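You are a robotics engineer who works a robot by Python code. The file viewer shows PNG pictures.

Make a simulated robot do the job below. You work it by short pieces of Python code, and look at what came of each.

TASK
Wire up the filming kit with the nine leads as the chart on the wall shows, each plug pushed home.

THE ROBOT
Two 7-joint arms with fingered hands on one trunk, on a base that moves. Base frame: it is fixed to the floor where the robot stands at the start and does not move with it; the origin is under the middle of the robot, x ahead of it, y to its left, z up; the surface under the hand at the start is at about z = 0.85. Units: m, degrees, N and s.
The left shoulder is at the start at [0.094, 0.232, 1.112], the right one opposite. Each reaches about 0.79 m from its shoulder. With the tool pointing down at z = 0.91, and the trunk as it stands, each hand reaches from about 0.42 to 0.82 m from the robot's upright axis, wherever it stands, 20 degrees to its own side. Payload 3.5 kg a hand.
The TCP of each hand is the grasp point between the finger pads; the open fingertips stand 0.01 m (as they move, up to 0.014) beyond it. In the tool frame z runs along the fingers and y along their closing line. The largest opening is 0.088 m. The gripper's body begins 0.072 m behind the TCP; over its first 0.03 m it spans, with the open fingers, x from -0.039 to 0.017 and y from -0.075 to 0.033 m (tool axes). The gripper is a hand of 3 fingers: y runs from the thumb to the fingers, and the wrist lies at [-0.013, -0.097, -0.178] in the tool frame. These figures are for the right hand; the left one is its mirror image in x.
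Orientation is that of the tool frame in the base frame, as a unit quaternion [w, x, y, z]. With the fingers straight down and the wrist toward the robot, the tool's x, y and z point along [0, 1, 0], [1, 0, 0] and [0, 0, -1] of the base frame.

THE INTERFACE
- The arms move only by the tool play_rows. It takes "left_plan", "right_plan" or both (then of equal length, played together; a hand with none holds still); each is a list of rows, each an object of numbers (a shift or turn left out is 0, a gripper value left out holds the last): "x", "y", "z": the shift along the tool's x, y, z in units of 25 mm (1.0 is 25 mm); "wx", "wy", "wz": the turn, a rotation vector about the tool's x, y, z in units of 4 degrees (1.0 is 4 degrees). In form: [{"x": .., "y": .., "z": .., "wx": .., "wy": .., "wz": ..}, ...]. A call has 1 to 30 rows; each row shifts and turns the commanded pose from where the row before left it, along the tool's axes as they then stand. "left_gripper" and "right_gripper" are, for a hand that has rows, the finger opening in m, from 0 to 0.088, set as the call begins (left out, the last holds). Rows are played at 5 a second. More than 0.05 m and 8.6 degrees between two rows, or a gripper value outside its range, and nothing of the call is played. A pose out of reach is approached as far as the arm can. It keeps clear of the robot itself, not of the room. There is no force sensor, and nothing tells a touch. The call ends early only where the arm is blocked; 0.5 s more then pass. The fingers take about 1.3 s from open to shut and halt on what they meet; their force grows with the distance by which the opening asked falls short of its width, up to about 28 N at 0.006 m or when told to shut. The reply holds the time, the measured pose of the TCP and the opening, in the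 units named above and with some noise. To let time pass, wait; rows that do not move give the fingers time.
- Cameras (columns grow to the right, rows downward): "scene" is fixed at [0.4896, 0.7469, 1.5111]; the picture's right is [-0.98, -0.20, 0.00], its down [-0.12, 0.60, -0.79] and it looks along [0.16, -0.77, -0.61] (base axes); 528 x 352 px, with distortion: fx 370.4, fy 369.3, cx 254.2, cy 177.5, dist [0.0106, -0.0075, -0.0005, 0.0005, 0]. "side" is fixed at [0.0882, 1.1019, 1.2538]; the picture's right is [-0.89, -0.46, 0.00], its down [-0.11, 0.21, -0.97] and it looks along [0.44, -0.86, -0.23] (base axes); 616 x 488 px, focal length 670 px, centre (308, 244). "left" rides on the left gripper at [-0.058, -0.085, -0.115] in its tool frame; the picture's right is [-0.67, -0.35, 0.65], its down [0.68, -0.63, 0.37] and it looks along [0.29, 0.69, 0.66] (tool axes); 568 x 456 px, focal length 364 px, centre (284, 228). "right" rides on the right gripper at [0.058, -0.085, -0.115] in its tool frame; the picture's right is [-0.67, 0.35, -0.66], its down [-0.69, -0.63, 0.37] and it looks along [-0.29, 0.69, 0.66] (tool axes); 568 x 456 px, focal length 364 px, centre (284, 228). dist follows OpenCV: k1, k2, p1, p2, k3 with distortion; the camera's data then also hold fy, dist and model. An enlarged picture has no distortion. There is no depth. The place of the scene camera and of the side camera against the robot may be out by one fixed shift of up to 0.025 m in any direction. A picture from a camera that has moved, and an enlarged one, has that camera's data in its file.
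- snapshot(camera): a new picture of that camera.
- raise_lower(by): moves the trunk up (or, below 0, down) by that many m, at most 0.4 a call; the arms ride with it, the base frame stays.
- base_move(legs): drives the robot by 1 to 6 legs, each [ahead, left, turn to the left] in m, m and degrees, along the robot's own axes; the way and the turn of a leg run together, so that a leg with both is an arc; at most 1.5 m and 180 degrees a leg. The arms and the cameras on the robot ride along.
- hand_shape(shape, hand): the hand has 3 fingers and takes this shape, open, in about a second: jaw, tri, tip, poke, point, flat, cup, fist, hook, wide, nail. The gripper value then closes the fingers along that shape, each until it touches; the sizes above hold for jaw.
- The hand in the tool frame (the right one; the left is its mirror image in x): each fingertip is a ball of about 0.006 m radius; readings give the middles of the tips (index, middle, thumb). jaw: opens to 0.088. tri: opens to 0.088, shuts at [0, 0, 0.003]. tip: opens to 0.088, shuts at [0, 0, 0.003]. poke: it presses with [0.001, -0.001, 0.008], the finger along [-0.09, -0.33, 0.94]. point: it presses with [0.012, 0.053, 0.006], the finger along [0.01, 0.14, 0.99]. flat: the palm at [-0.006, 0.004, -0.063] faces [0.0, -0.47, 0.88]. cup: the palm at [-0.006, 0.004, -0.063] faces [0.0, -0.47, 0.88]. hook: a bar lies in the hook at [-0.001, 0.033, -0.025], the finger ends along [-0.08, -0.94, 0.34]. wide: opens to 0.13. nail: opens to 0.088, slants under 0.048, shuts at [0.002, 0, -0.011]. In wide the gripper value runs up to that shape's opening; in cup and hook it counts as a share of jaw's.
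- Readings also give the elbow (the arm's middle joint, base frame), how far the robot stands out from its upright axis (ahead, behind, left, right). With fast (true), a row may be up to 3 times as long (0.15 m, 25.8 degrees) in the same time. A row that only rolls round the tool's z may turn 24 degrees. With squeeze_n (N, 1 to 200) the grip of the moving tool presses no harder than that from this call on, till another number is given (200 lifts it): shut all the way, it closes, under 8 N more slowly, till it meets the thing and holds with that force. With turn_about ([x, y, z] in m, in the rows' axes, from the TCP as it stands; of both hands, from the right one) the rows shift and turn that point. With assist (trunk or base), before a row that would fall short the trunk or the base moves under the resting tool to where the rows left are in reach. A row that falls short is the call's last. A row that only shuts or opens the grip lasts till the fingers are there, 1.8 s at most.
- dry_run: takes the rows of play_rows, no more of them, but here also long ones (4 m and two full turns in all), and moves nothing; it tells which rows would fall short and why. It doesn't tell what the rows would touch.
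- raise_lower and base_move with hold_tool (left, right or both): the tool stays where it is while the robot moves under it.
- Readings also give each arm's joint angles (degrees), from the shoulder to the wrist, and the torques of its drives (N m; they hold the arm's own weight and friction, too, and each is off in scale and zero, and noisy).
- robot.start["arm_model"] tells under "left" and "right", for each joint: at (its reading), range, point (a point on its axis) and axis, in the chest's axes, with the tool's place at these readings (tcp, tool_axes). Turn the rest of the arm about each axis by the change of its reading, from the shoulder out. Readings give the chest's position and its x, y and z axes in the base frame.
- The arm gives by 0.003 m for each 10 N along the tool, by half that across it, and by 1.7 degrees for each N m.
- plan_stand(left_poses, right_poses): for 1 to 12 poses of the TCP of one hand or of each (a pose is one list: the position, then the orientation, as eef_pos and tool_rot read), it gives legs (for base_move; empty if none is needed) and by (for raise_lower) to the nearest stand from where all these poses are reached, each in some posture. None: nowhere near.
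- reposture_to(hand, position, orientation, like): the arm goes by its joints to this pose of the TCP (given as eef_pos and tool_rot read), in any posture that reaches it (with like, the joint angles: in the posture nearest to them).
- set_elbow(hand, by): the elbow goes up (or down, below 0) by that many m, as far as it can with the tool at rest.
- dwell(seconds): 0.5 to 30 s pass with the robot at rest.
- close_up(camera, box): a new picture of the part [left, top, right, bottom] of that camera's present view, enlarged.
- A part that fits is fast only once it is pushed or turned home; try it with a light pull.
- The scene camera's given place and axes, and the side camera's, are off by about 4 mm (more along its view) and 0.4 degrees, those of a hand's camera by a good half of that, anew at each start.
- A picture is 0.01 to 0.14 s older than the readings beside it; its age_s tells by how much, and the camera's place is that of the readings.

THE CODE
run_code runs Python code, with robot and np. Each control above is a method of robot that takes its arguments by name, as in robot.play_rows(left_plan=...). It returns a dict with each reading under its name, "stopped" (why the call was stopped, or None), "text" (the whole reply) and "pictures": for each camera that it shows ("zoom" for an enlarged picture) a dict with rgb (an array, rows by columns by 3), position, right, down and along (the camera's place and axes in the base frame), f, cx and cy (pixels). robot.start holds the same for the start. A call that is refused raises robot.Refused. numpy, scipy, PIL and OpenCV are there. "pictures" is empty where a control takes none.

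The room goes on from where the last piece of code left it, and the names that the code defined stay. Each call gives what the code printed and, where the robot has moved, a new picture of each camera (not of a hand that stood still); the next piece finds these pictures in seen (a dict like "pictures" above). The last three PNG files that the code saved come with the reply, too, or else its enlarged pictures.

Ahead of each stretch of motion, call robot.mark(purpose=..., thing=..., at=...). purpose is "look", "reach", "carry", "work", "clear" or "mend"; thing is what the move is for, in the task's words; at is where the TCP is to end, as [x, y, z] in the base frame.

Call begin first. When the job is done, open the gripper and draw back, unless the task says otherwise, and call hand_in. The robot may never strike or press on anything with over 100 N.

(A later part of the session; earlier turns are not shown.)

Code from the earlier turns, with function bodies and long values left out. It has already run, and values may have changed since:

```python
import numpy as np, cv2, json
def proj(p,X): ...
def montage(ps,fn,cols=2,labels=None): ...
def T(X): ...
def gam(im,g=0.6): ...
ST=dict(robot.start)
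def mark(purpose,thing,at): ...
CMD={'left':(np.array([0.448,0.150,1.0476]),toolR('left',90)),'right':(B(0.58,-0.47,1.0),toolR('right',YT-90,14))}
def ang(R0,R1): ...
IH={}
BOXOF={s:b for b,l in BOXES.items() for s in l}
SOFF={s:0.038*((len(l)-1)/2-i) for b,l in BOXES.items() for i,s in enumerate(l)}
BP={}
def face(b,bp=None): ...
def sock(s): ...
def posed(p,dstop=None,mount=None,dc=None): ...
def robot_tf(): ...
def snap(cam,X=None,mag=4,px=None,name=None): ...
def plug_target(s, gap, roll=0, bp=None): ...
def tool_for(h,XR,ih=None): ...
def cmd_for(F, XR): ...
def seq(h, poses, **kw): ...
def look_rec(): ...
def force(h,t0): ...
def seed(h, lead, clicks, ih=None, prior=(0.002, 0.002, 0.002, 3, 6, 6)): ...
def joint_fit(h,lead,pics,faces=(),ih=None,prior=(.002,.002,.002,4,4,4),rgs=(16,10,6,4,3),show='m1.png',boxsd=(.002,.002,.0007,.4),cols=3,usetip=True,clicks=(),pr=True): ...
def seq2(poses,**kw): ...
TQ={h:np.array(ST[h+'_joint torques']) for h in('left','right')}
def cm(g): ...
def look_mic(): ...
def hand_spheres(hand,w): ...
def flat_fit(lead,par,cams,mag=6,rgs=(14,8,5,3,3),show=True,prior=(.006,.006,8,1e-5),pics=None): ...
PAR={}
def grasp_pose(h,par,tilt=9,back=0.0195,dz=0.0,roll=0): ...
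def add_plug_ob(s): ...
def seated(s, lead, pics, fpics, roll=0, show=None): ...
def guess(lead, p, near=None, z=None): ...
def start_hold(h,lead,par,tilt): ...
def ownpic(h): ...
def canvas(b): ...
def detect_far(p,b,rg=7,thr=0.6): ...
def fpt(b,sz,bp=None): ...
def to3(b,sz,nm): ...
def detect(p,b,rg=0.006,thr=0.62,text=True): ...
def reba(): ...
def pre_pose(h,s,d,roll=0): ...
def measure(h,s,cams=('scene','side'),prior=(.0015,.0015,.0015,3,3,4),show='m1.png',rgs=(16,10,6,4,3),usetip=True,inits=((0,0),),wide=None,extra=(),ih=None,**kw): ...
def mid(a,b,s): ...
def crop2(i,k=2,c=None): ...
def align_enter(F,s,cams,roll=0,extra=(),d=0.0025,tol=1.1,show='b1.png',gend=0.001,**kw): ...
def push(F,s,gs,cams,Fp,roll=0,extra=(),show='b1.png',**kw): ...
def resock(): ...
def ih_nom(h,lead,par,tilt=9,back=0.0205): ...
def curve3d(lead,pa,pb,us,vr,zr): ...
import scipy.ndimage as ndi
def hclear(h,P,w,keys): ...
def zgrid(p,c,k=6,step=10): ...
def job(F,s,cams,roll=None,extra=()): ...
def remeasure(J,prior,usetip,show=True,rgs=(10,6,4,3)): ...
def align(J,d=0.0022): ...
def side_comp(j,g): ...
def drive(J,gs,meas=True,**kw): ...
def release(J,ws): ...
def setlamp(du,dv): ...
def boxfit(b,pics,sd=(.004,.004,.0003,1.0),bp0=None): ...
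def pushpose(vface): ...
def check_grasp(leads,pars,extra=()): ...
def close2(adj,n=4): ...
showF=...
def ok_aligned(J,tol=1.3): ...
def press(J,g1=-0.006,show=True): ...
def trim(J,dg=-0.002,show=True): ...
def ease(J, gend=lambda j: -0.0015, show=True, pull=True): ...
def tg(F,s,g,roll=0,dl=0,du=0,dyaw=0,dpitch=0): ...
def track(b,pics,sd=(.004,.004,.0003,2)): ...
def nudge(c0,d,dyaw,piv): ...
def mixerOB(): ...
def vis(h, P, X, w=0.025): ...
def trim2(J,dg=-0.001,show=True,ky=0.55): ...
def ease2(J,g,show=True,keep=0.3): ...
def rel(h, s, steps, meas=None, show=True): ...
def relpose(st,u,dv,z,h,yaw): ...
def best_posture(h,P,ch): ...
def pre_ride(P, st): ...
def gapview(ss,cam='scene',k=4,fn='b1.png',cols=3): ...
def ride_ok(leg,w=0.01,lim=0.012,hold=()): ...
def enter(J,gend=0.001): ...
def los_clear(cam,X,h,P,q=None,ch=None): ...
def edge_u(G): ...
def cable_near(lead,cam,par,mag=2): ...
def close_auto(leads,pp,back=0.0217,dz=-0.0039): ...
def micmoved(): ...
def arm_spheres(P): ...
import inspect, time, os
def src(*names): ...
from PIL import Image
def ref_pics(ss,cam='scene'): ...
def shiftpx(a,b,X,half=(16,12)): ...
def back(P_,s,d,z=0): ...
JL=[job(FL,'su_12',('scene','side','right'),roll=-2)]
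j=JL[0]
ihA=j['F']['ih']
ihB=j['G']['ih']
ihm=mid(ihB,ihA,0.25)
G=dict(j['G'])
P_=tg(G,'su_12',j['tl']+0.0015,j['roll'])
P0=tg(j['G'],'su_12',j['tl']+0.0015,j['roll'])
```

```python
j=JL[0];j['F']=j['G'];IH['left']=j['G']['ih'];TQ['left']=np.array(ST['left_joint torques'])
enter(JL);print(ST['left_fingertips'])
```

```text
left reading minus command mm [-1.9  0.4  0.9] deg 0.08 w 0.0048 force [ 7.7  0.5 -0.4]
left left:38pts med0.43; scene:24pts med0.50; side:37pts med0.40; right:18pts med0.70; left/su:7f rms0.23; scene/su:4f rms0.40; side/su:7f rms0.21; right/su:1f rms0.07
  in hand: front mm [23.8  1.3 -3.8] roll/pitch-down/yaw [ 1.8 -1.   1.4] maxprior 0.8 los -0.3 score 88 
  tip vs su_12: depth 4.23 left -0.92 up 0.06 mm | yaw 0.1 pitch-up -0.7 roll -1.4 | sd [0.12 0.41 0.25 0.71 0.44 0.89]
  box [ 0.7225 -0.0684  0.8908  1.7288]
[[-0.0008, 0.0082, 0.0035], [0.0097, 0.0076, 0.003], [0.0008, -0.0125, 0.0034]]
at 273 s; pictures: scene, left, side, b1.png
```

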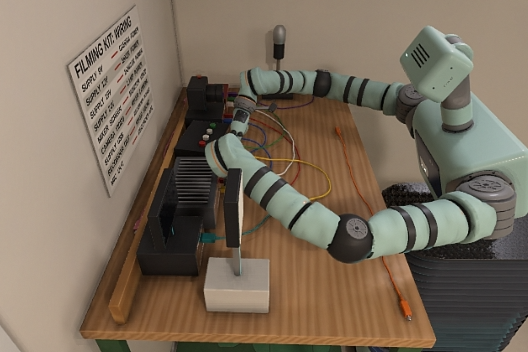

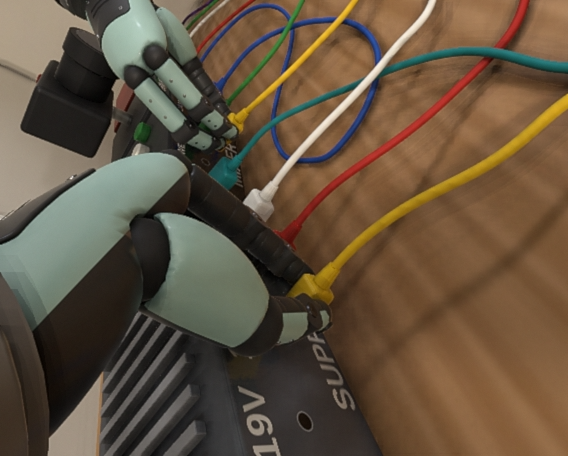

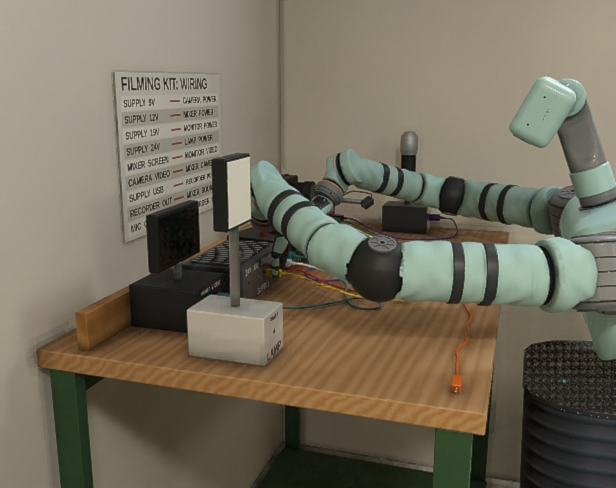

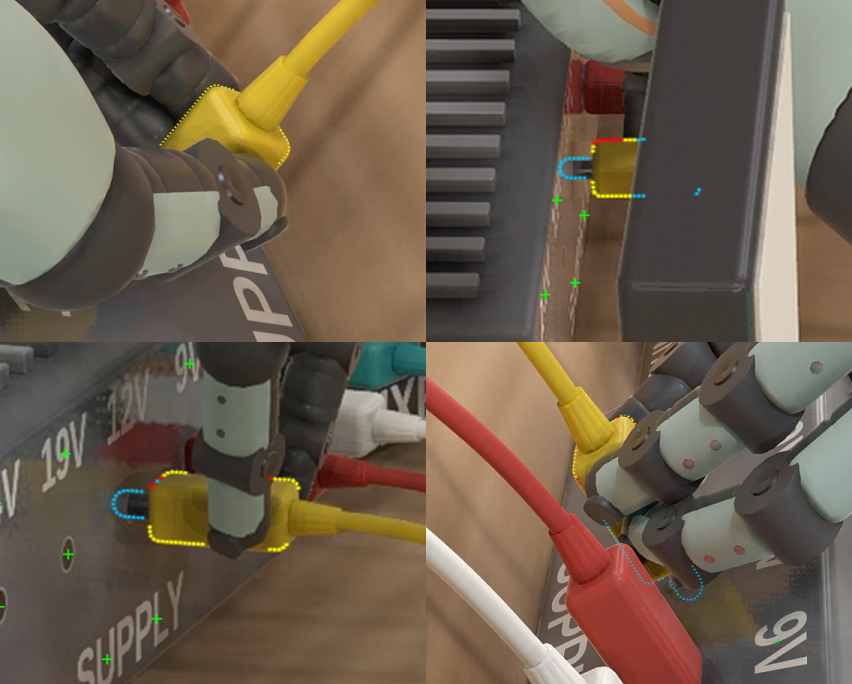

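```python
press(JL,-0.0065);print(ST['left_fingertips'])
```

```text
left reading minus command mm [-3.8 -1.2  0.6] deg 0.18 w 0.005 force [14.1  0.3  0.9]
left left:42pts med0.41; scene:23pts med0.55; side:39pts med0.50; right:21pts med0.67; left/su:6f rms0.25; scene/su:4f rms0.18; side/su:6f rms0.23
  in hand: front mm [22.2  1.6 -4.1] roll/pitch-down/yaw [3.4 0.4 1.4] maxprior 1.0 los -0.5 score 98 
  tip vs su_12: depth 9.33 left -0.25 up -0.20 mm | yaw 0.0 pitch-up -2.3 roll 0.3 | sd [0.17 0.23 0.17 0.56 0.41 0.8 ]
  box [ 0.7224 -0.0685  0.8906  1.7282]
[[-0.0008, 0.0082, 0.0035], [0.0097, 0.0076, 0.003], [0.0014, -0.0121, 0.0022]]
at 274 s; pictures: scene, left, side, b1.png
```

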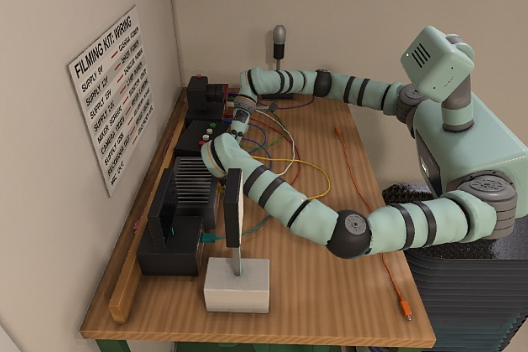

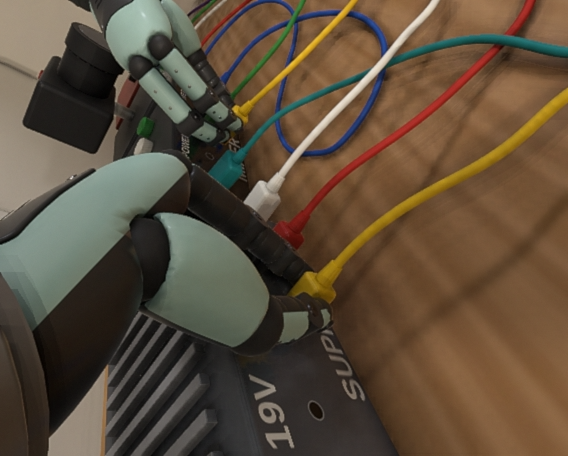

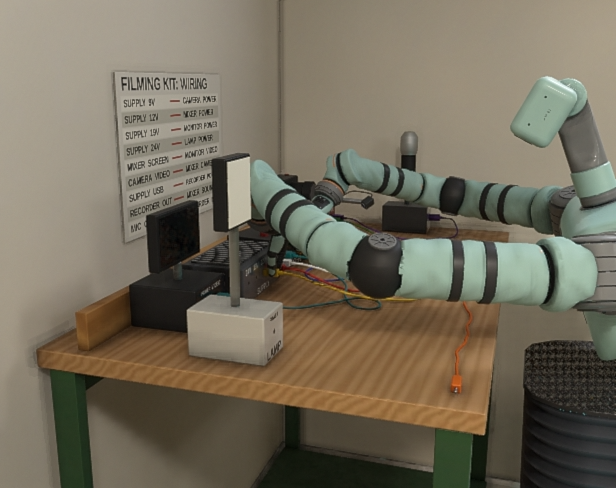

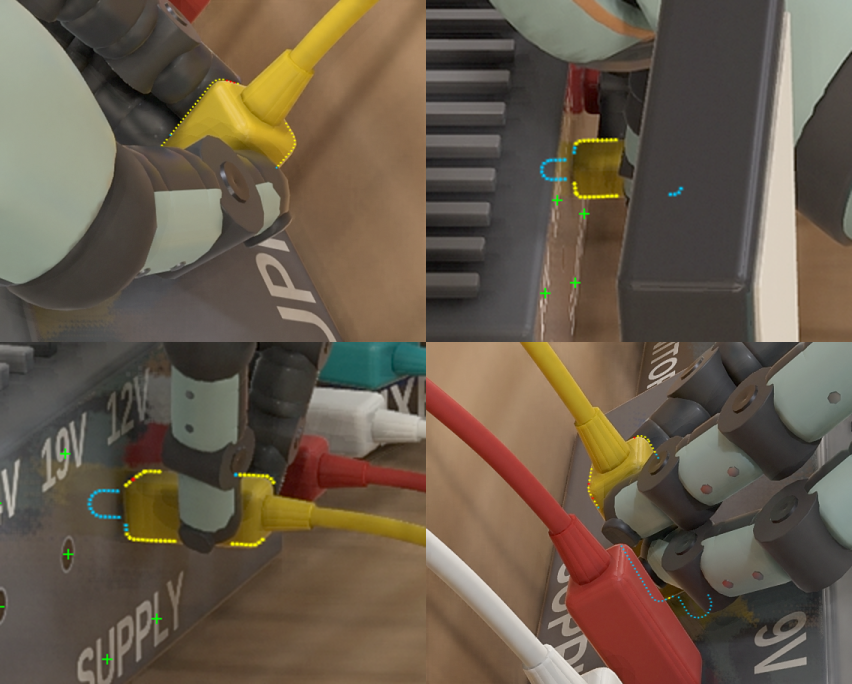

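```python
trim2(JL,-0.0013,show=False)
if JL[0]['G']['off'][0]>9.55:
    ease2(JL,-0.0005,show=False)
ims=gapview(['su_12'],'scene',5,None)+gapview(['su_12'],'side',5,None);montage(ims,'b1.png',2)
```

```text
left to [-0.0078  0.0016 -0.001  -0.0258] shift [ 1.3  0.4 -1. ]
left reading minus command mm [-2.5 -1.7  1.6] deg 0.32 w 0.0051 force [ 3.3  2.1 -2.3]
left left:32pts med0.59; scene:22pts med0.46; side:39pts med0.44; right:3pts med1.43; left/su:7f rms0.30; scene/su:4f rms0.22; side/su:6f rms0.33
  in hand: front mm [19.6  0.6 -4.1] roll/pitch-down/yaw [ 4.1  0.7 -1.8] maxprior 0.7 los 1.2 score 72 
  tip vs su_12: depth 9.67 left -0.87 up -0.33 mm | yaw -3.1 pitch-up -2.5 roll 0.8 | sd [0.19 0.25 0.18 0.62 0.46 1.  ]
  box [ 0.7221 -0.0684  0.8912  1.7186]
left reading minus command mm [0.4 0.4 0.9] deg 0.18 w 0.0048 force [-3.3 -0.9 -0.5]
left left:40pts med0.52; scene:27pts med0.56; side:39pts med0.47; right:18pts med0.58; left/su:6f rms0.29; scene/su:4f rms0.21; side/su:6f rms0.22; right/su:1f rms0.26
  in hand: front mm [23.6  1.4 -3.6] roll/pitch-down/yaw [ 3.  -1.8  1.1] maxprior 0.7 los -0.9 score 94 
  tip vs su_12: depth 9.18 left -0.21 up -0.05 mm | yaw 0.1 pitch-up 0.1 roll -0.1 | sd [0.12 0.23 0.17 0.5  0.34 0.84]
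  box [ 0.7227 -0.0686  0.891   1.7113]
at 276 s; pictures: scene, side, b1.png
```

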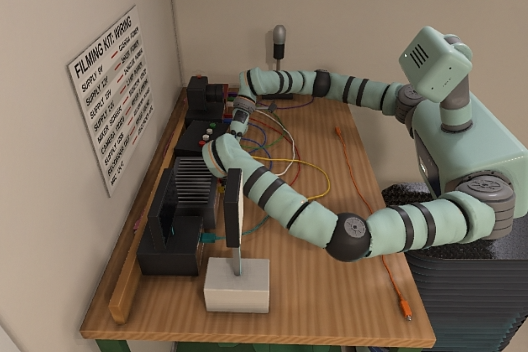

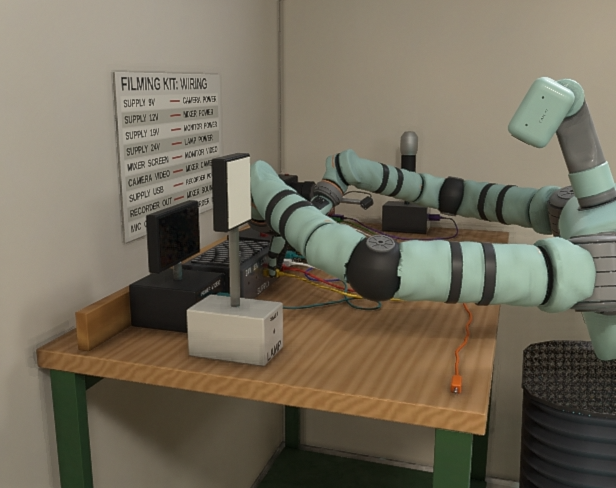

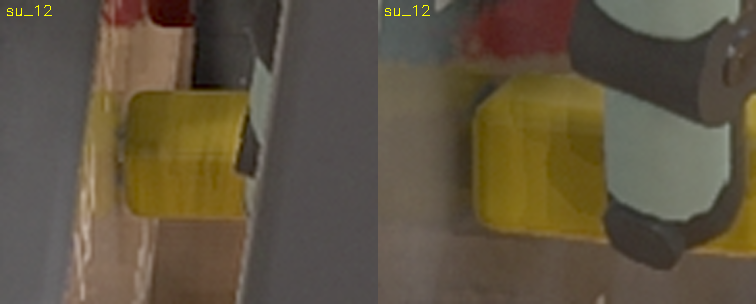

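```python
j=JL[0];j['du']=-0.0005;j['dl']=0;j['kc']=0.2
mark('work','yellow plug into SUPPLY 12V',tg(j['F'],'su_12',0,j['roll'])[0])
drive(JL,(-0.003,-0.006,-0.0085),show=False);print(ST['left_fingertips'])
ims=gapview(['su_12'],'scene',5,None)+gapview(['su_12'],'side',5,None)+[cv2.resize(JL[0]['G']['ims'][0],(378,304))];montage(ims,'b1.png',3)
```

```text
left reading minus command mm [ 0.  -1.7  1. ] deg 0.22 w 0.0049 force [ 4.2 -0.1 -3.6]
left left:14pts med0.78; scene:22pts med0.48; side:17pts med0.41; right:4pts med0.19; left/su:7f rms0.11; scene/su:4f rms0.25; side/su:7f rms0.21
  in hand: front mm [21.7  1.1 -3.7] roll/pitch-down/yaw [ 4.4 -2.9 -1.7] maxprior 0.4 los 0.0 score 42 
  tip vs su_12: depth 14.39 left -0.83 up 0.43 mm | yaw -2.8 pitch-up 1.0 roll 1.1 | sd [0.31 0.33 0.29 0.96 0.9  1.62]
  box [ 0.722  -0.0688  0.8909  1.753 ]
[[-0.0115, 0.006, 0.0041], [0.0088, 0.0081, 0.0029], [-0.0039, -0.0137, 0.0025]]
at 277 s; pictures: scene, left, side, b1.png
```

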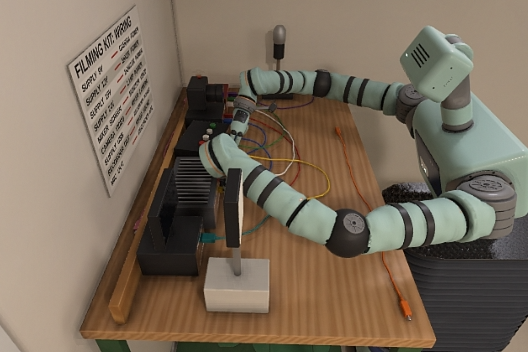

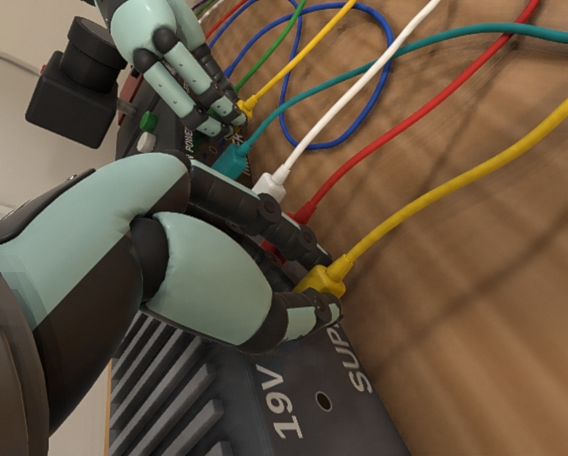

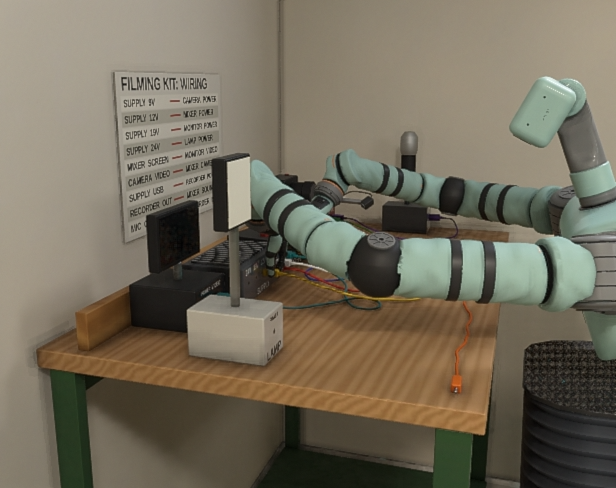

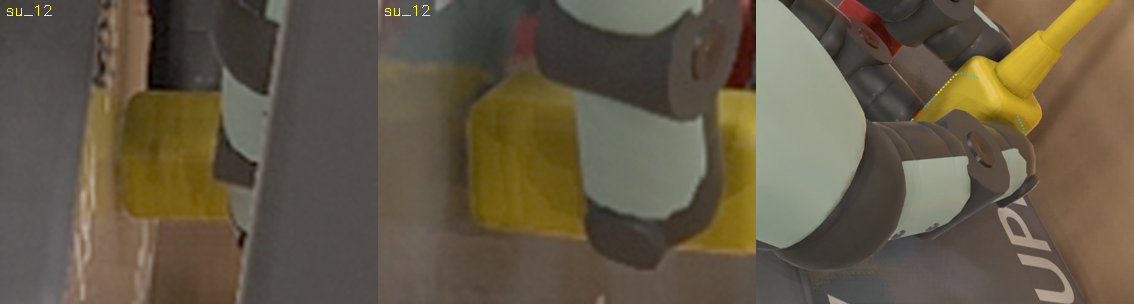

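```python
j=JL[0];X0,R0=j['G']['ih'];j['G']['ih']=(X0-0.0045*R0[:,0],j['F']['ih'][1])
remeasure(JL,(.002,.001,.001,3,3,3),False,rgs=(16,10,6,4,3))
ims=gapview(['su_12'],'scene',7,None)+gapview(['su_12'],'side',7,None);montage([cv2.resize(i,None,fx=1.5,fy=1.5) for i in ims],'b2.png',2)
```

```text
left left:39pts med0.69; scene:20pts med0.41; side:37pts med0.36; right:5pts med0.19; left/su:7f rms0.14; scene/su:4f rms0.24; side/su:7f rms0.22
  in hand: front mm [16.6  1.2 -4.1] roll/pitch-down/yaw [ 2.8 -0.1 -2.9] maxprior 0.8 los 1.7 score 76 
  tip vs su_12: depth 9.16 left -0.81 up -0.23 mm | yaw -4.1 pitch-up -1.6 roll -0.5 | sd [0.16 0.23 0.17 0.6  0.44 1.1 ]
  box [ 0.7224 -0.069   0.8909  1.7502]
at 277 s; pictures: b1.png, b2.png
```

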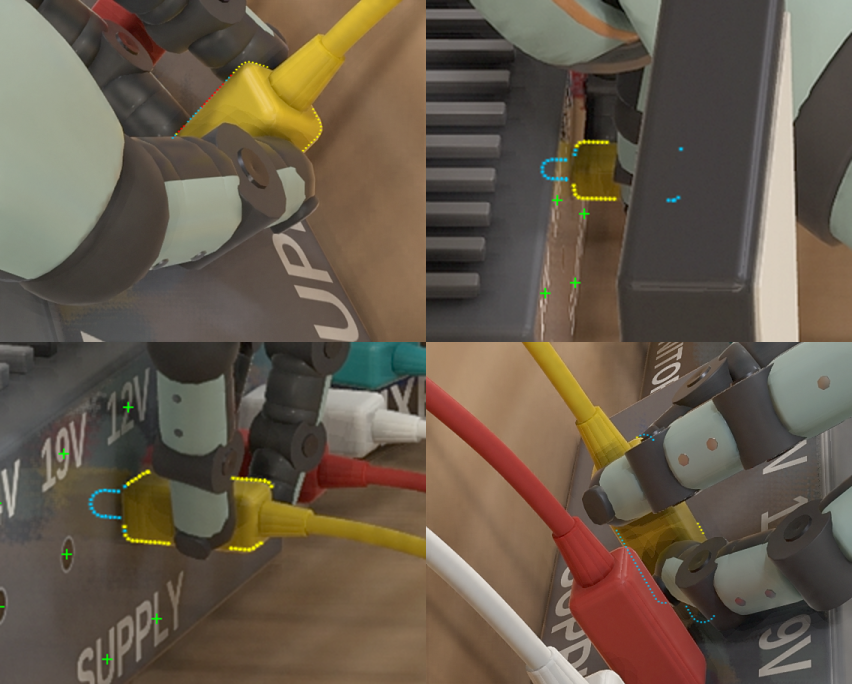

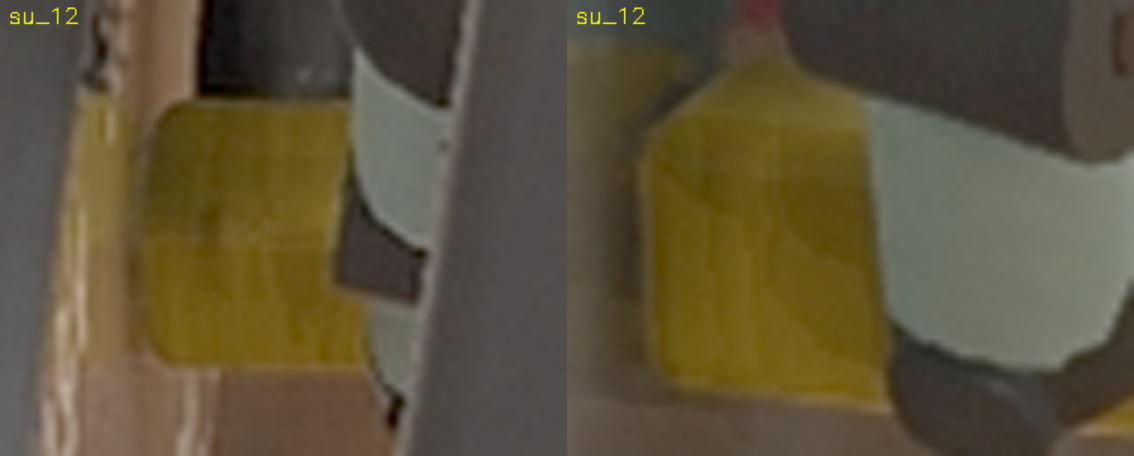

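```python
j=JL[0];G=j['G'];bp=G['bp']['su']
ihn=ih_nom('left','yellow',PAR['yelL'],9,0.0195)
Pn=tool_for('left',plug_target('su_12',0,-2,bp),ihn);p0,R0=G['tool'];print('shift',T(Pn[0]-CMD['left'][0])*1000,ang(Pn[1],CMD['left'][1]),'tool-cmd',T(p0-CMD['left'][0])*1000)
mark('mend','yellow plug in SUPPLY 12V',Pn[0])
seq2({'left':[CMD['left'],mid(CMD['left'],Pn,0.6),Pn]},left_gripper=0.019)
print(ST['left_fingertips']);TQ['left']=np.array(ST['left_joint torques'])
IH['left']=ihn
F=measure('left','su_12',cams=('scene','side','right'),show=None,usetip=False,prior=(.002,.002,.0015,3,3,3));showF(F,'b1.png')
```

```text
shift [-3.1683 -0.0779 -0.2489] 2.415905691648443 tool-cmd [ 0.0677 -0.857   1.2283]
left reading minus command mm [1.3 0.3 0.3] deg 0.3 w 0.0179 force [-1.  -0.4 -0.2]
[[-0.0043, 0.0157, 0.0023], [0.0088, 0.0159, 0.0047], [0.0004, -0.0159, 0.0029]]
left left:53pts med0.20; scene:19pts med0.50; side:35pts med0.67; right:25pts med0.43; left/su:6f rms0.20; scene/su:4f rms0.18; side/su:6f rms0.21
  in hand: front mm [18.4 -1.1 -3.5] roll/pitch-down/yaw [ 1.   1.  -1.7] maxprior 0.6 los -1.6 score 110 
  tip vs su_12: depth 9.43 left -0.43 up 0.07 mm | yaw -1.8 pitch-up -0.9 roll -1.2 | sd [0.18 0.2  0.19 0.5  0.43 0.79]
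at 279 s; pictures: scene, left, side, b1.png
```

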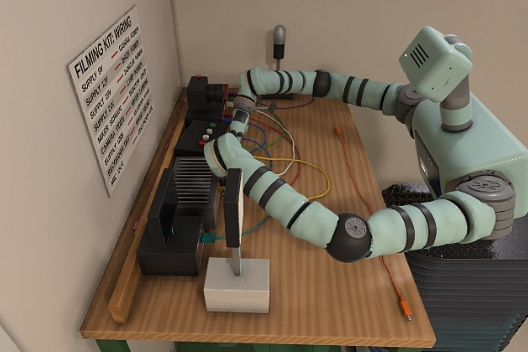

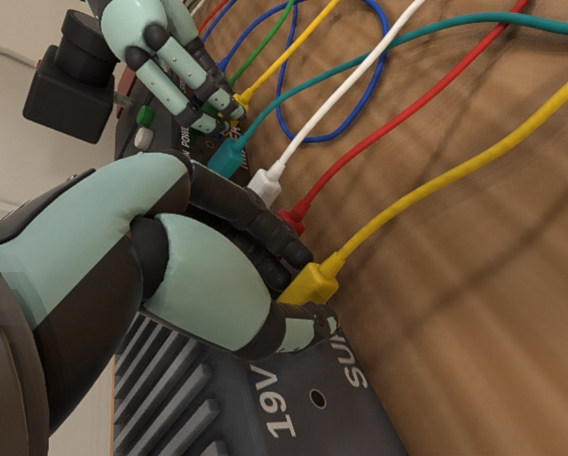

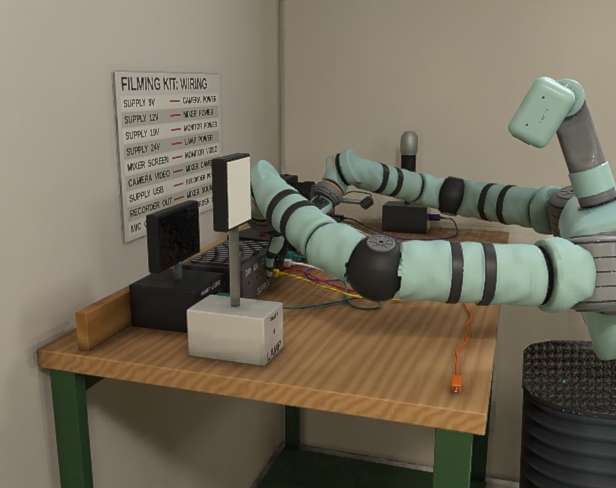

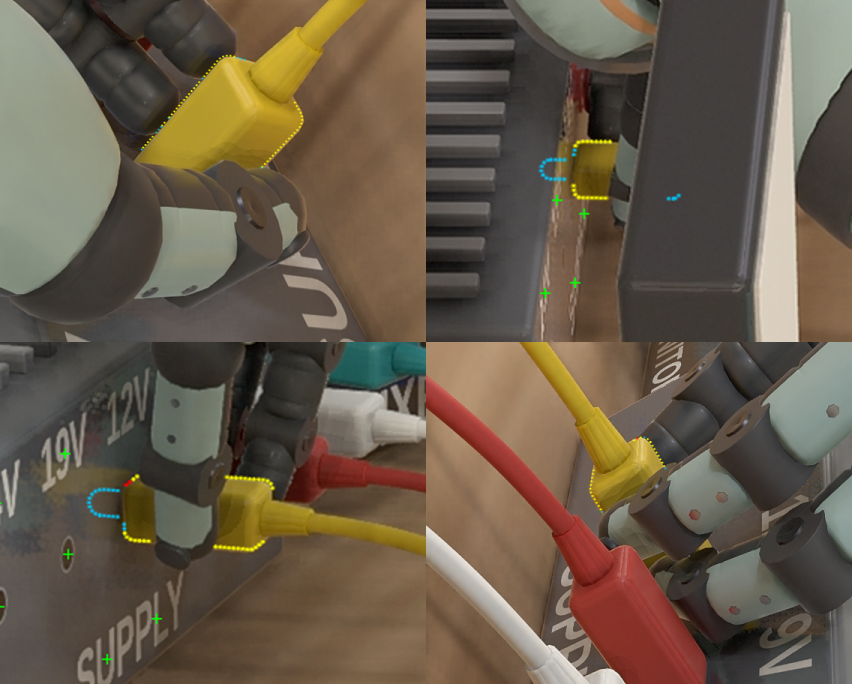

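```python
c,n,l=face('su')
close2({'left':(-0.0013*n-0.0009*l,0)})
TQ['left']=np.array(ST['left_joint torques'])
F=measure('left','su_12',cams=('scene','side','right'),show=None,usetip=False,prior=(.002,.002,.0015,3,3,3));IH['left']=F['ih']
JL=[job(F,'su_12',('scene','side','right'))];JL[0]['kc']=0.2
mark('work','yellow plug into SUPPLY 12V',CMD['left'][0]+0.005*n)
press(JL,-0.0055);print(ST['left_fingertips'])
```

```text
left 0.0073 [[-0.0046, 0.0094, 0.0025], [0.009, 0.0099, 0.0043], [0.001, -0.011, 0.0031]] [ 0.7011 -0.0697  0.8945]
left left:47pts med0.37; scene:22pts med0.43; side:36pts med0.42; right:15pts med0.36; left/su:6f rms0.21; scene/su:4f rms0.16; side/su:6f rms0.22
  in hand: front mm [20.1 -0.3 -3.4] roll/pitch-down/yaw [ 1.2  1.1 -0.4] maxprior 1.1 los -0.8 score 98 
  tip vs su_12: depth 9.31 left -0.22 up -0.10 mm | yaw -0.4 pitch-up -1.1 roll -0.9 | sd [0.16 0.21 0.17 0.55 0.42 0.89]
left reading minus command mm [-2.4  0.1  1.8] deg 0.54 w 0.0071 force [12.3  1.9  1.2]
left left:47pts med0.33; scene:22pts med0.48; side:41pts med0.48; right:20pts med0.35; left/su:7f rms0.21; scene/su:4f rms0.19; side/su:6f rms0.25
  in hand: front mm [18.  -0.2 -3.8] roll/pitch-down/yaw [1.4 2.5 0.4] maxprior 0.5 los -0.5 score 108 
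  tip vs su_12: depth 9.29 left -0.17 up -0.17 mm | yaw 0.4 pitch-up -1.7 roll -0.7 | sd [0.16 0.22 0.17 0.53 0.4  0.77]
  box [ 0.7225 -0.0688  0.8912  1.7347]
[[-0.0052, 0.0101, 0.0036], [0.0094, 0.0104, 0.0031], [-0.0018, -0.0101, 0.0017]]
at 281 s; pictures: scene, left, side, b1.png
```

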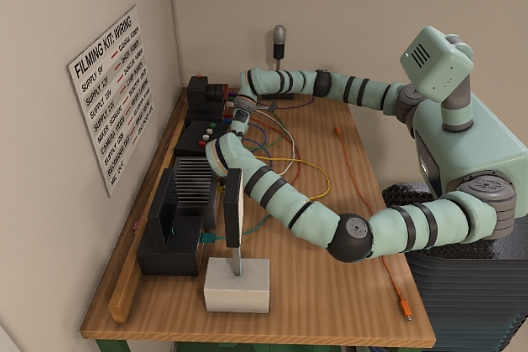

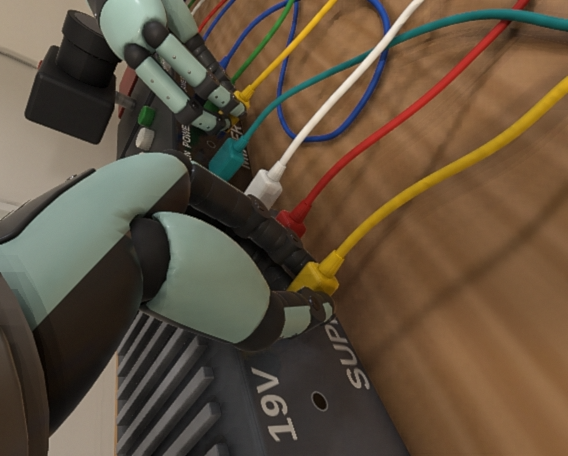

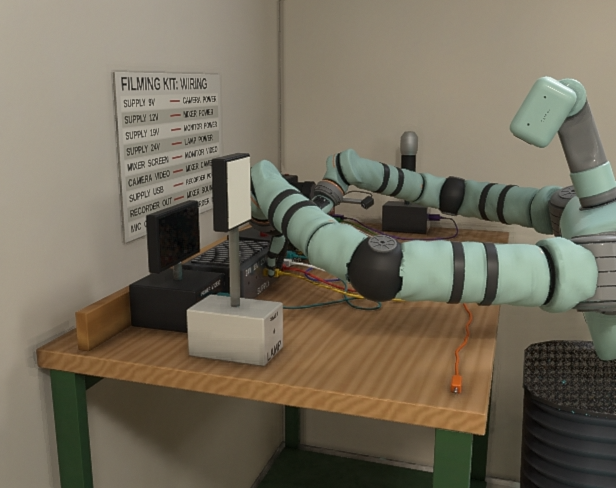

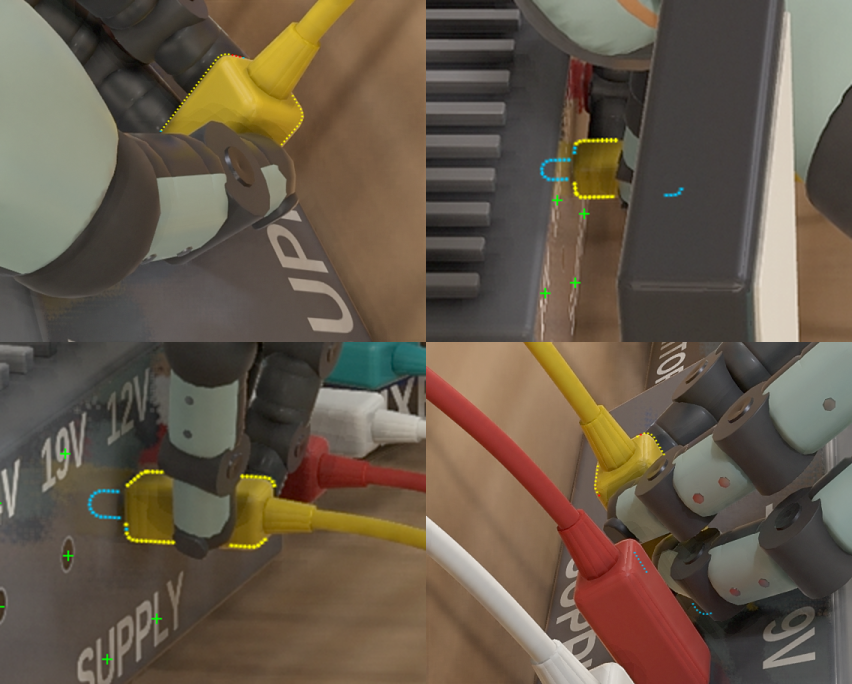

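```python
ims=gapview(['su_12'],'scene',7,None)+gapview(['su_12'],'side',7,None);montage([cv2.resize(i,None,fx=1.5,fy=1.5) for i in ims],'b2.png',2)
p=snap('scene',sock('su_12'),6);g0=p
```

```text
at 281 s; pictures: b2.png
```

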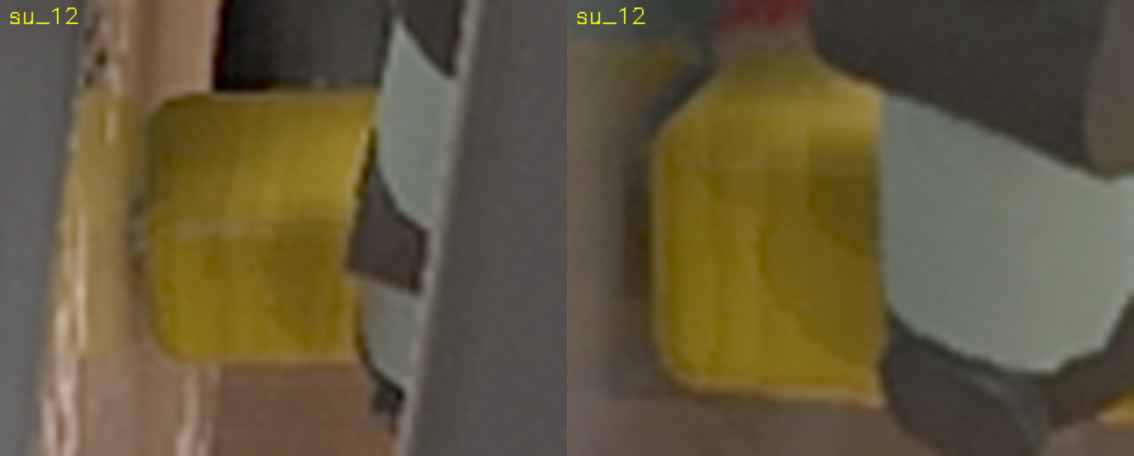

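```python
trim2(JL,-0.002,show=False);print(ST['left_fingertips'])
ims=gapview(['su_12'],'scene',7,None)+gapview(['su_12'],'side',7,None);montage([cv2.resize(i,None,fx=1.5,fy=1.5) for i in ims],'b2.png',2)
```

```text
left to [-0.0075  0.0013 -0.0008 -0.2465] shift [ 2.   0.7 -0.8]
left reading minus command mm [-4.  -0.5  1. ] deg 0.23 w 0.0073 force [14.8  1.2 -0.1]
left left:46pts med0.31; scene:22pts med0.40; side:36pts med0.50; right:23pts med0.42; left/su:7f rms0.20; scene/su:4f rms0.20; side/su:7f rms0.22
  in hand: front mm [17.  -0.3 -3.9] roll/pitch-down/yaw [1.6 2.5 0.5] maxprior 0.8 los -0.8 score 107 
  tip vs su_12: depth 9.29 left -0.14 up -0.10 mm | yaw 0.6 pitch-up -1.5 roll -0.6 | sd [0.16 0.22 0.17 0.53 0.41 0.78]
  box [ 0.7225 -0.0688  0.8908  1.7738]
[[-0.0052, 0.0101, 0.0036], [0.0082, 0.0088, 0.0033], [-0.0023, -0.0101, 0.0033]]
at 282 s; pictures: scene, side, b2.png
```

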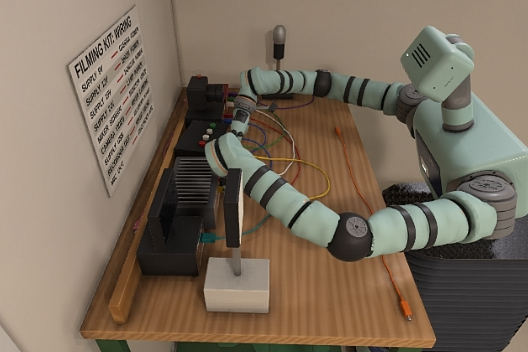

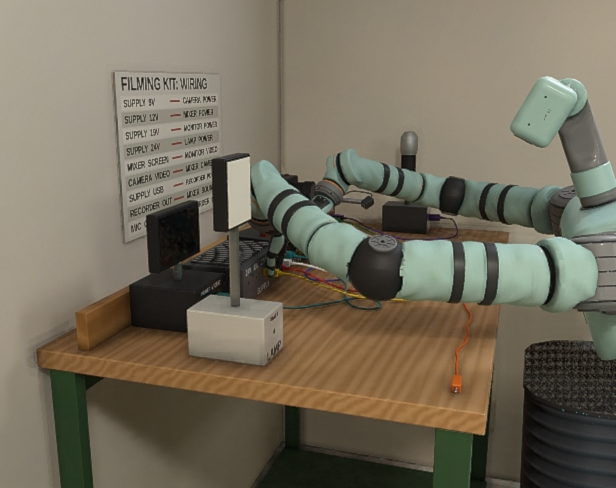

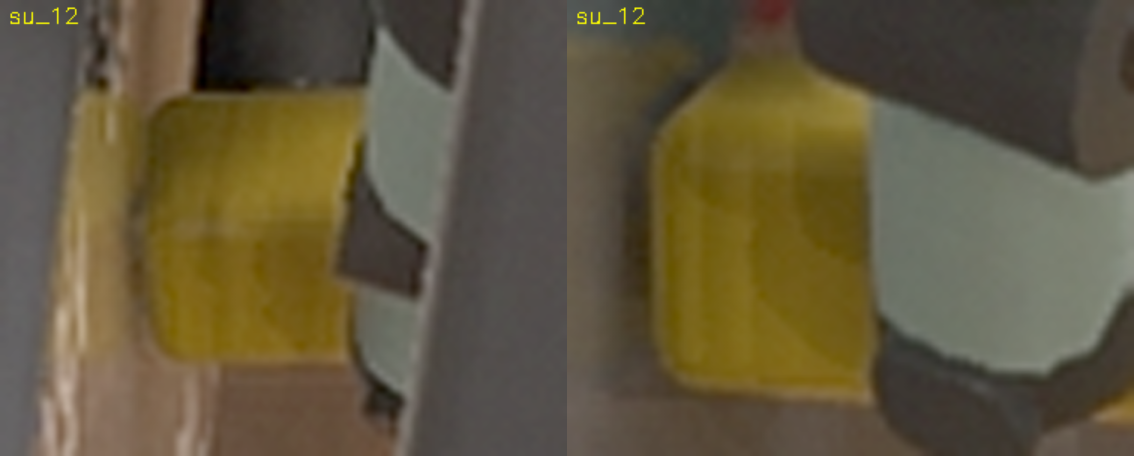

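```python
def gapprof(s,cam='scene',p=None,n_=3,bp=None):
    c,n,l=face(BOXOF[s],bp);X=fpt(BOXOF[s],[SOFF[s],0],bp);out=[]
    ps=[p] if p else [snap(cam,X-0.005*n,6) for _ in range(n_)]
    im=np.mean([q['rgb'].astype(float) for q in ps],0);q=posed(ps[0]);ds=np.arange(-3,4.01,0.25)
    view=q['position']-X;side=np.cross(n,view);side/=np.linalg.norm(side)
    rows=[]
    for o in(-0.0045,0,0.0045):
        uv=proj(q,np.array([X+o*side-d/1000*n for d in ds]));rows.append(np.stack([ndi.map_coordinates(im[...,k],[uv[:,1],uv[:,0]],order=1) for k in range(3)],1))
    return ds,rows
def gapstrip(s,cam='scene',n_=4,half=0.010,res=0.00005):
    c,n,l=face(BOXOF[s]);X=sock(s);ps=[snap(cam,X-0.005*n,6) for _ in range(n_)];im=np.mean([q['rgb'].astype(np.float32) for q in ps],0);q=posed(ps[0])
    side=np.cross(n,q['position']-X);side/=np.linalg.norm(side);a,b=np.meshgrid(np.arange(-0.006,0.012,res),np.arange(-half,half,res))
    uv=proj(q,X-a.reshape(-1,1)*n+b.reshape(-1,1)*side).reshape(a.shape+(2,)).astype(np.float32);o=gam(cv2.remap(im,uv[...,0],uv[...,1],cv2.INTER_CUBIC).clip(0,255).astype(np.uint8)).copy()
    for k in range(-6,12): x=int((k/1000+0.006)/res);cv2.line(o,(x,0),(x,14 if k else 30),(255,255,255),1)
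    cv2.putText(o,s,(5,o.shape[0]-8),0,0.6,(255,255,0),1);return o
BP['su']=JL[0]['G']['bp']['su']*[1,1,0,1]+[0,0,0.891,0];resock()
montage([gapstrip(s) for s in('su_12','su_9','cam_power','cam_video')],'b1.png',4)
```

```text
at 282 s; pictures: b1.png
```

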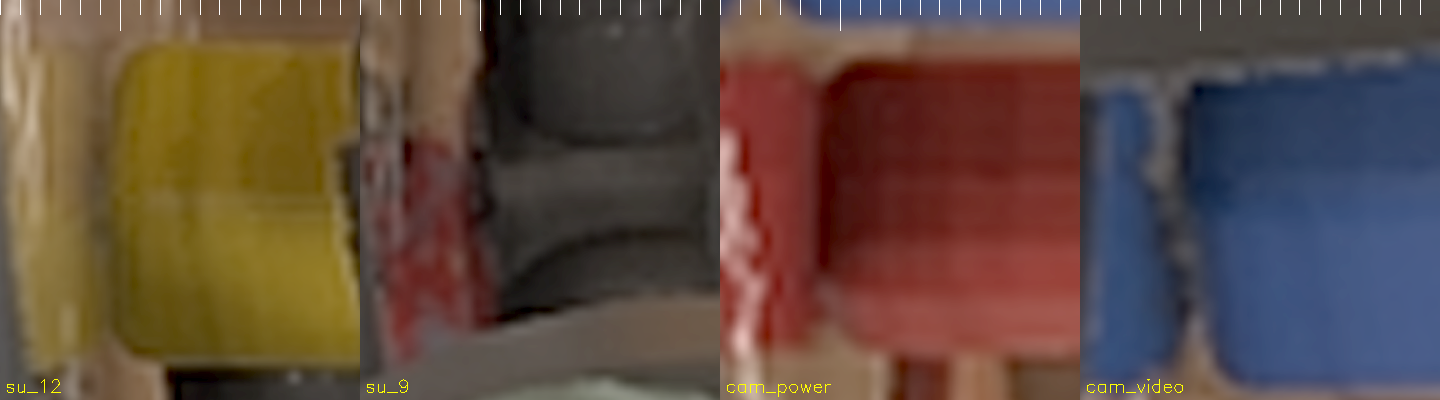

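```python
s0=gapstrip('su_12')
trim2(JL,-0.002,show=False);print(ST['left_fingertips'])
montage([s0,gapstrip('su_12')],'b1.png',2)
```

```text
left to [-0.0095  0.0019 -0.0015 -0.5631] shift [ 2.   0.7 -0.7]
left reading minus command mm [-4.1 -1.3  3.6] deg 0.57 w 0.0073 force [17.   0.5 -0.4]
left left:47pts med0.22; scene:20pts med0.43; side:36pts med0.46; right:26pts med0.43; left/su:7f rms0.25; scene/su:4f rms0.43; side/su:6f rms0.27
  in hand: front mm [15.4 -0.1 -3.8] roll/pitch-down/yaw [1.3 2.1 0.8] maxprior 0.7 los -0.8 score 110 
  tip vs su_12: depth 9.33 left -0.21 up -0.03 mm | yaw 0.5 pitch-up -1.4 roll -0.9 | sd [0.17 0.22 0.17 0.53 0.41 0.8 ]
  box [ 0.7224 -0.0694  0.8912  1.7509]
[[-0.0052, 0.0101, 0.0036], [0.0082, 0.0088, 0.0033], [-0.0035, -0.0107, 0.0035]]
at 282 s; pictures: scene, side, b1.png
```

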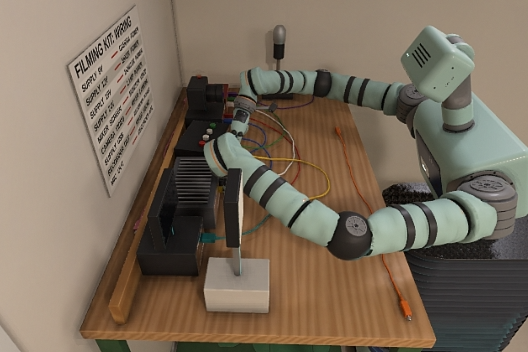

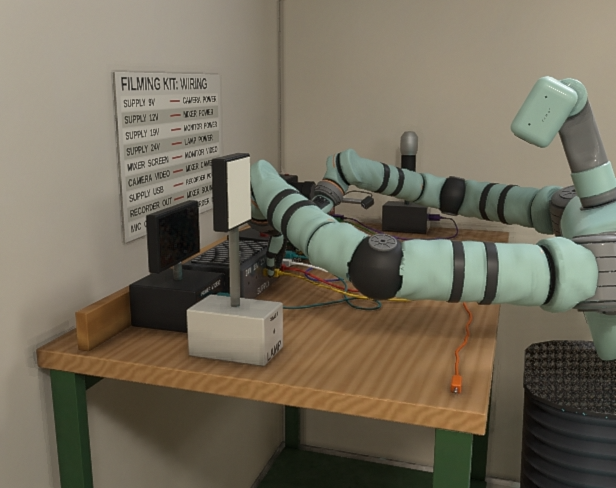

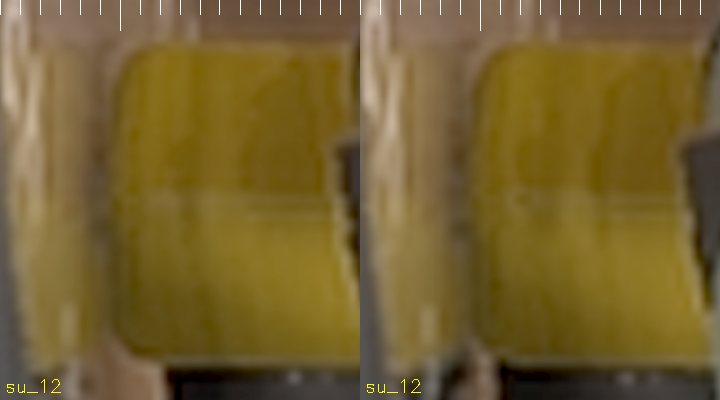

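```python
ease2(JL,-0.0018,show=False)
FR=measure('right','mx_power',cams=('left',),extra=('su',),show=None,inits=((0,0),(3,0),(-3,0),(0,4),(0,-4)));showF(FR,'b2.png')
montage([gam(snap('left',sock('mx_power')-0.01*face('mx')[1],6)['rgb']),cv2.resize(gapstrip('su_12'),(410,456))],'b1.png',2) if False else Image.fromarray(gam(snap('left',sock('mx_power')-0.01*face('mx')[1],6)['rgb'])).save('b1.png')
```

```text
left reading minus command mm [0.1 1.7 1.1] deg 0.28 w 0.0071 force [ 1.3 -0.5 -3.2]
left left:48pts med0.39; scene:21pts med0.58; side:40pts med0.48; right:21pts med0.40; left/su:7f rms0.22; scene/su:4f rms0.35; side/su:6f rms0.27
  in hand: front mm [18.3 -0.7 -3.2] roll/pitch-down/yaw [ 0.9  0.6 -0.9] maxprior 1.0 los -1.3 score 103 
  tip vs su_12: depth 9.16 left -0.29 up 0.06 mm | yaw -0.8 pitch-up 0.4 roll -1.3 | sd [0.16 0.21 0.17 0.53 0.41 0.79]
  box [ 0.7225 -0.0686  0.891   1.768 ]
right right:52pts med0.35; left:31pts med0.43; right/mx:2f rms0.11; left/mx:3f rms0.10; right/su:1f rms0.02
  in hand: front mm [19.8  0.1 -3.8] roll/pitch-down/yaw [-3.5  0.9 -0.6] maxprior 0.8 los -1.2 score 69 [69, 67, 68, 60, 67]
  tip vs mx_power: depth -7.15 left -0.09 up 1.54 mm | yaw -2.6 pitch-up 3.4 roll 5.5 | sd [0.19 0.24 0.14 0.52 0.24 0.97]
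at 283 s; pictures: scene, left, side, b2.png, b1.png
```

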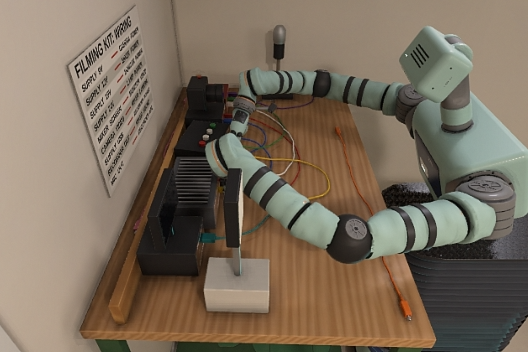

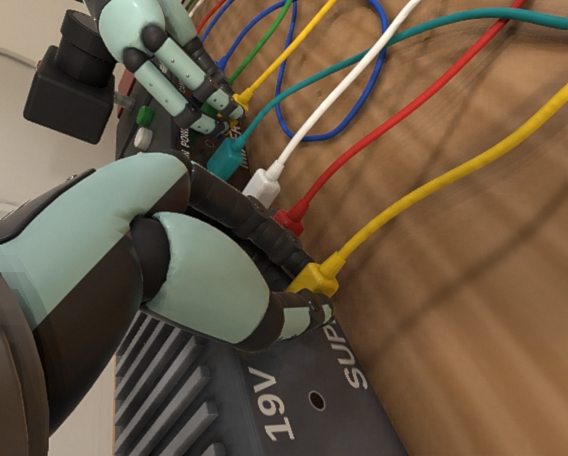

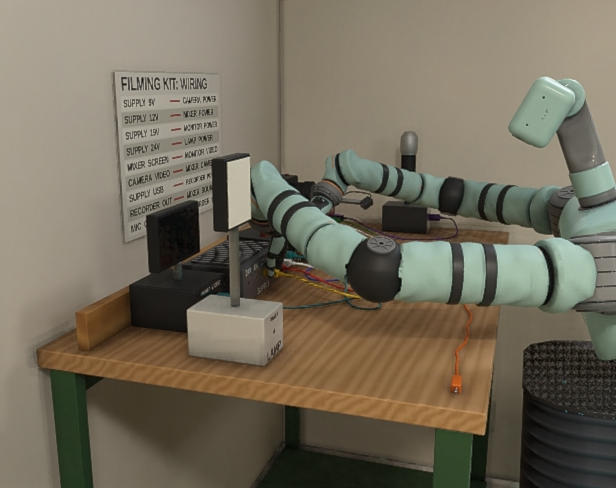

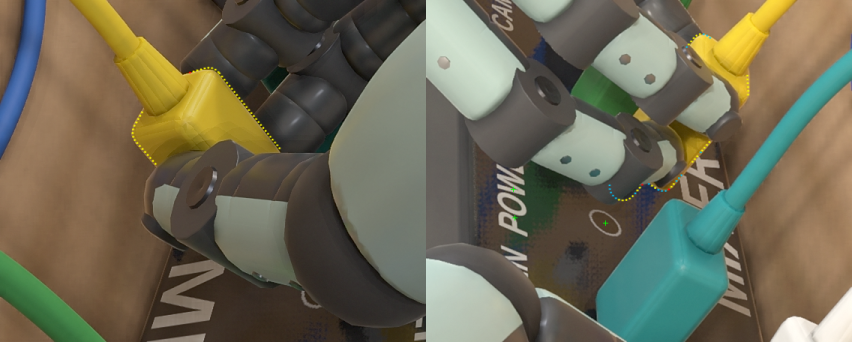

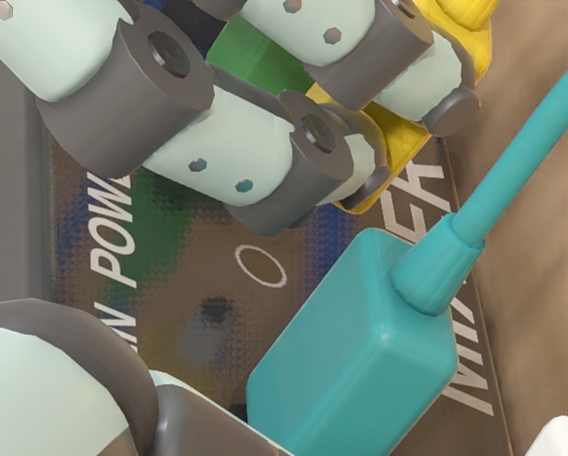

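```python
FR=measure('right','mx_power',cams=('left',),extra=('su',),show=None,usetip=False,ih=FR['ih'])
JR=[job(FR,'mx_power',('left',),extra=('su',))];j=JR[0]
mark('carry','yellow plug to MIXER POWER',tg(FR,'mx_power',0.0117,j['roll'])[0])
P_=tg(FR,'mx_power',j['tl']+0.0022,j['roll']);print(hclear('right',P_,0.008,['plug_mx_screen','plug_mx_sound','supply']))
seq2({'right':[mid(CMD['right'],P_,0.6),P_]});TQ['right']=np.array(ST['right_joint torques'])
remeasure(JR,(.0008,.0008,.0008,2,2,2),False)
j['F']=j['G'];IH['right']=j['G']['ih']
Image.fromarray(gam(snap('left',sock('mx_power')-0.005*face('mx')[1],6)['rgb'])).save('b2.png')
```

```text
right right:50pts med0.25; left:23pts med0.41; right/mx:2f rms0.11; left/mx:3f rms0.10; right/su:1f rms0.02
  in hand: front mm [19.8 -0.1 -3.7] roll/pitch-down/yaw [-4.6  0.5 -1. ] maxprior 0.8 los -1.1 score 64 
  tip vs mx_power: depth -7.12 left -0.30 up 1.70 mm | yaw -3.0 pitch-up 3.7 roll 4.4 | sd [0.19 0.3  0.19 0.63 0.34 1.12]
{'plug_mx_screen': 0.0026, 'plug_mx_sound': 0.0086, 'supply': 0.0458}
right reading minus command mm [ 0.4  0.9 -0.8] deg 0.37 w 0.0074 force [-0.5  0.2  0. ]
right right:47pts med0.41; left:32pts med0.45; right/mx:3f rms0.30; left/mx:3f rms0.21; right/su:1f rms0.04
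  in hand: front mm [19.2 -1.7 -3.6] roll/pitch-down/yaw [-2.8 -0.4 -7.2] maxprior 1.1 los -0.8 score 57 
  tip vs mx_power: depth -3.68 left -3.38 up 0.76 mm | yaw -6.0 pitch-up 0.4 roll 6.4 | sd [0.16 0.26 0.15 0.53 0.27 0.89]
  box [  0.7302  -0.2675   0.8908 -10.2188]
at 284 s; pictures: scene, right, side, b1.png, b2.png
```

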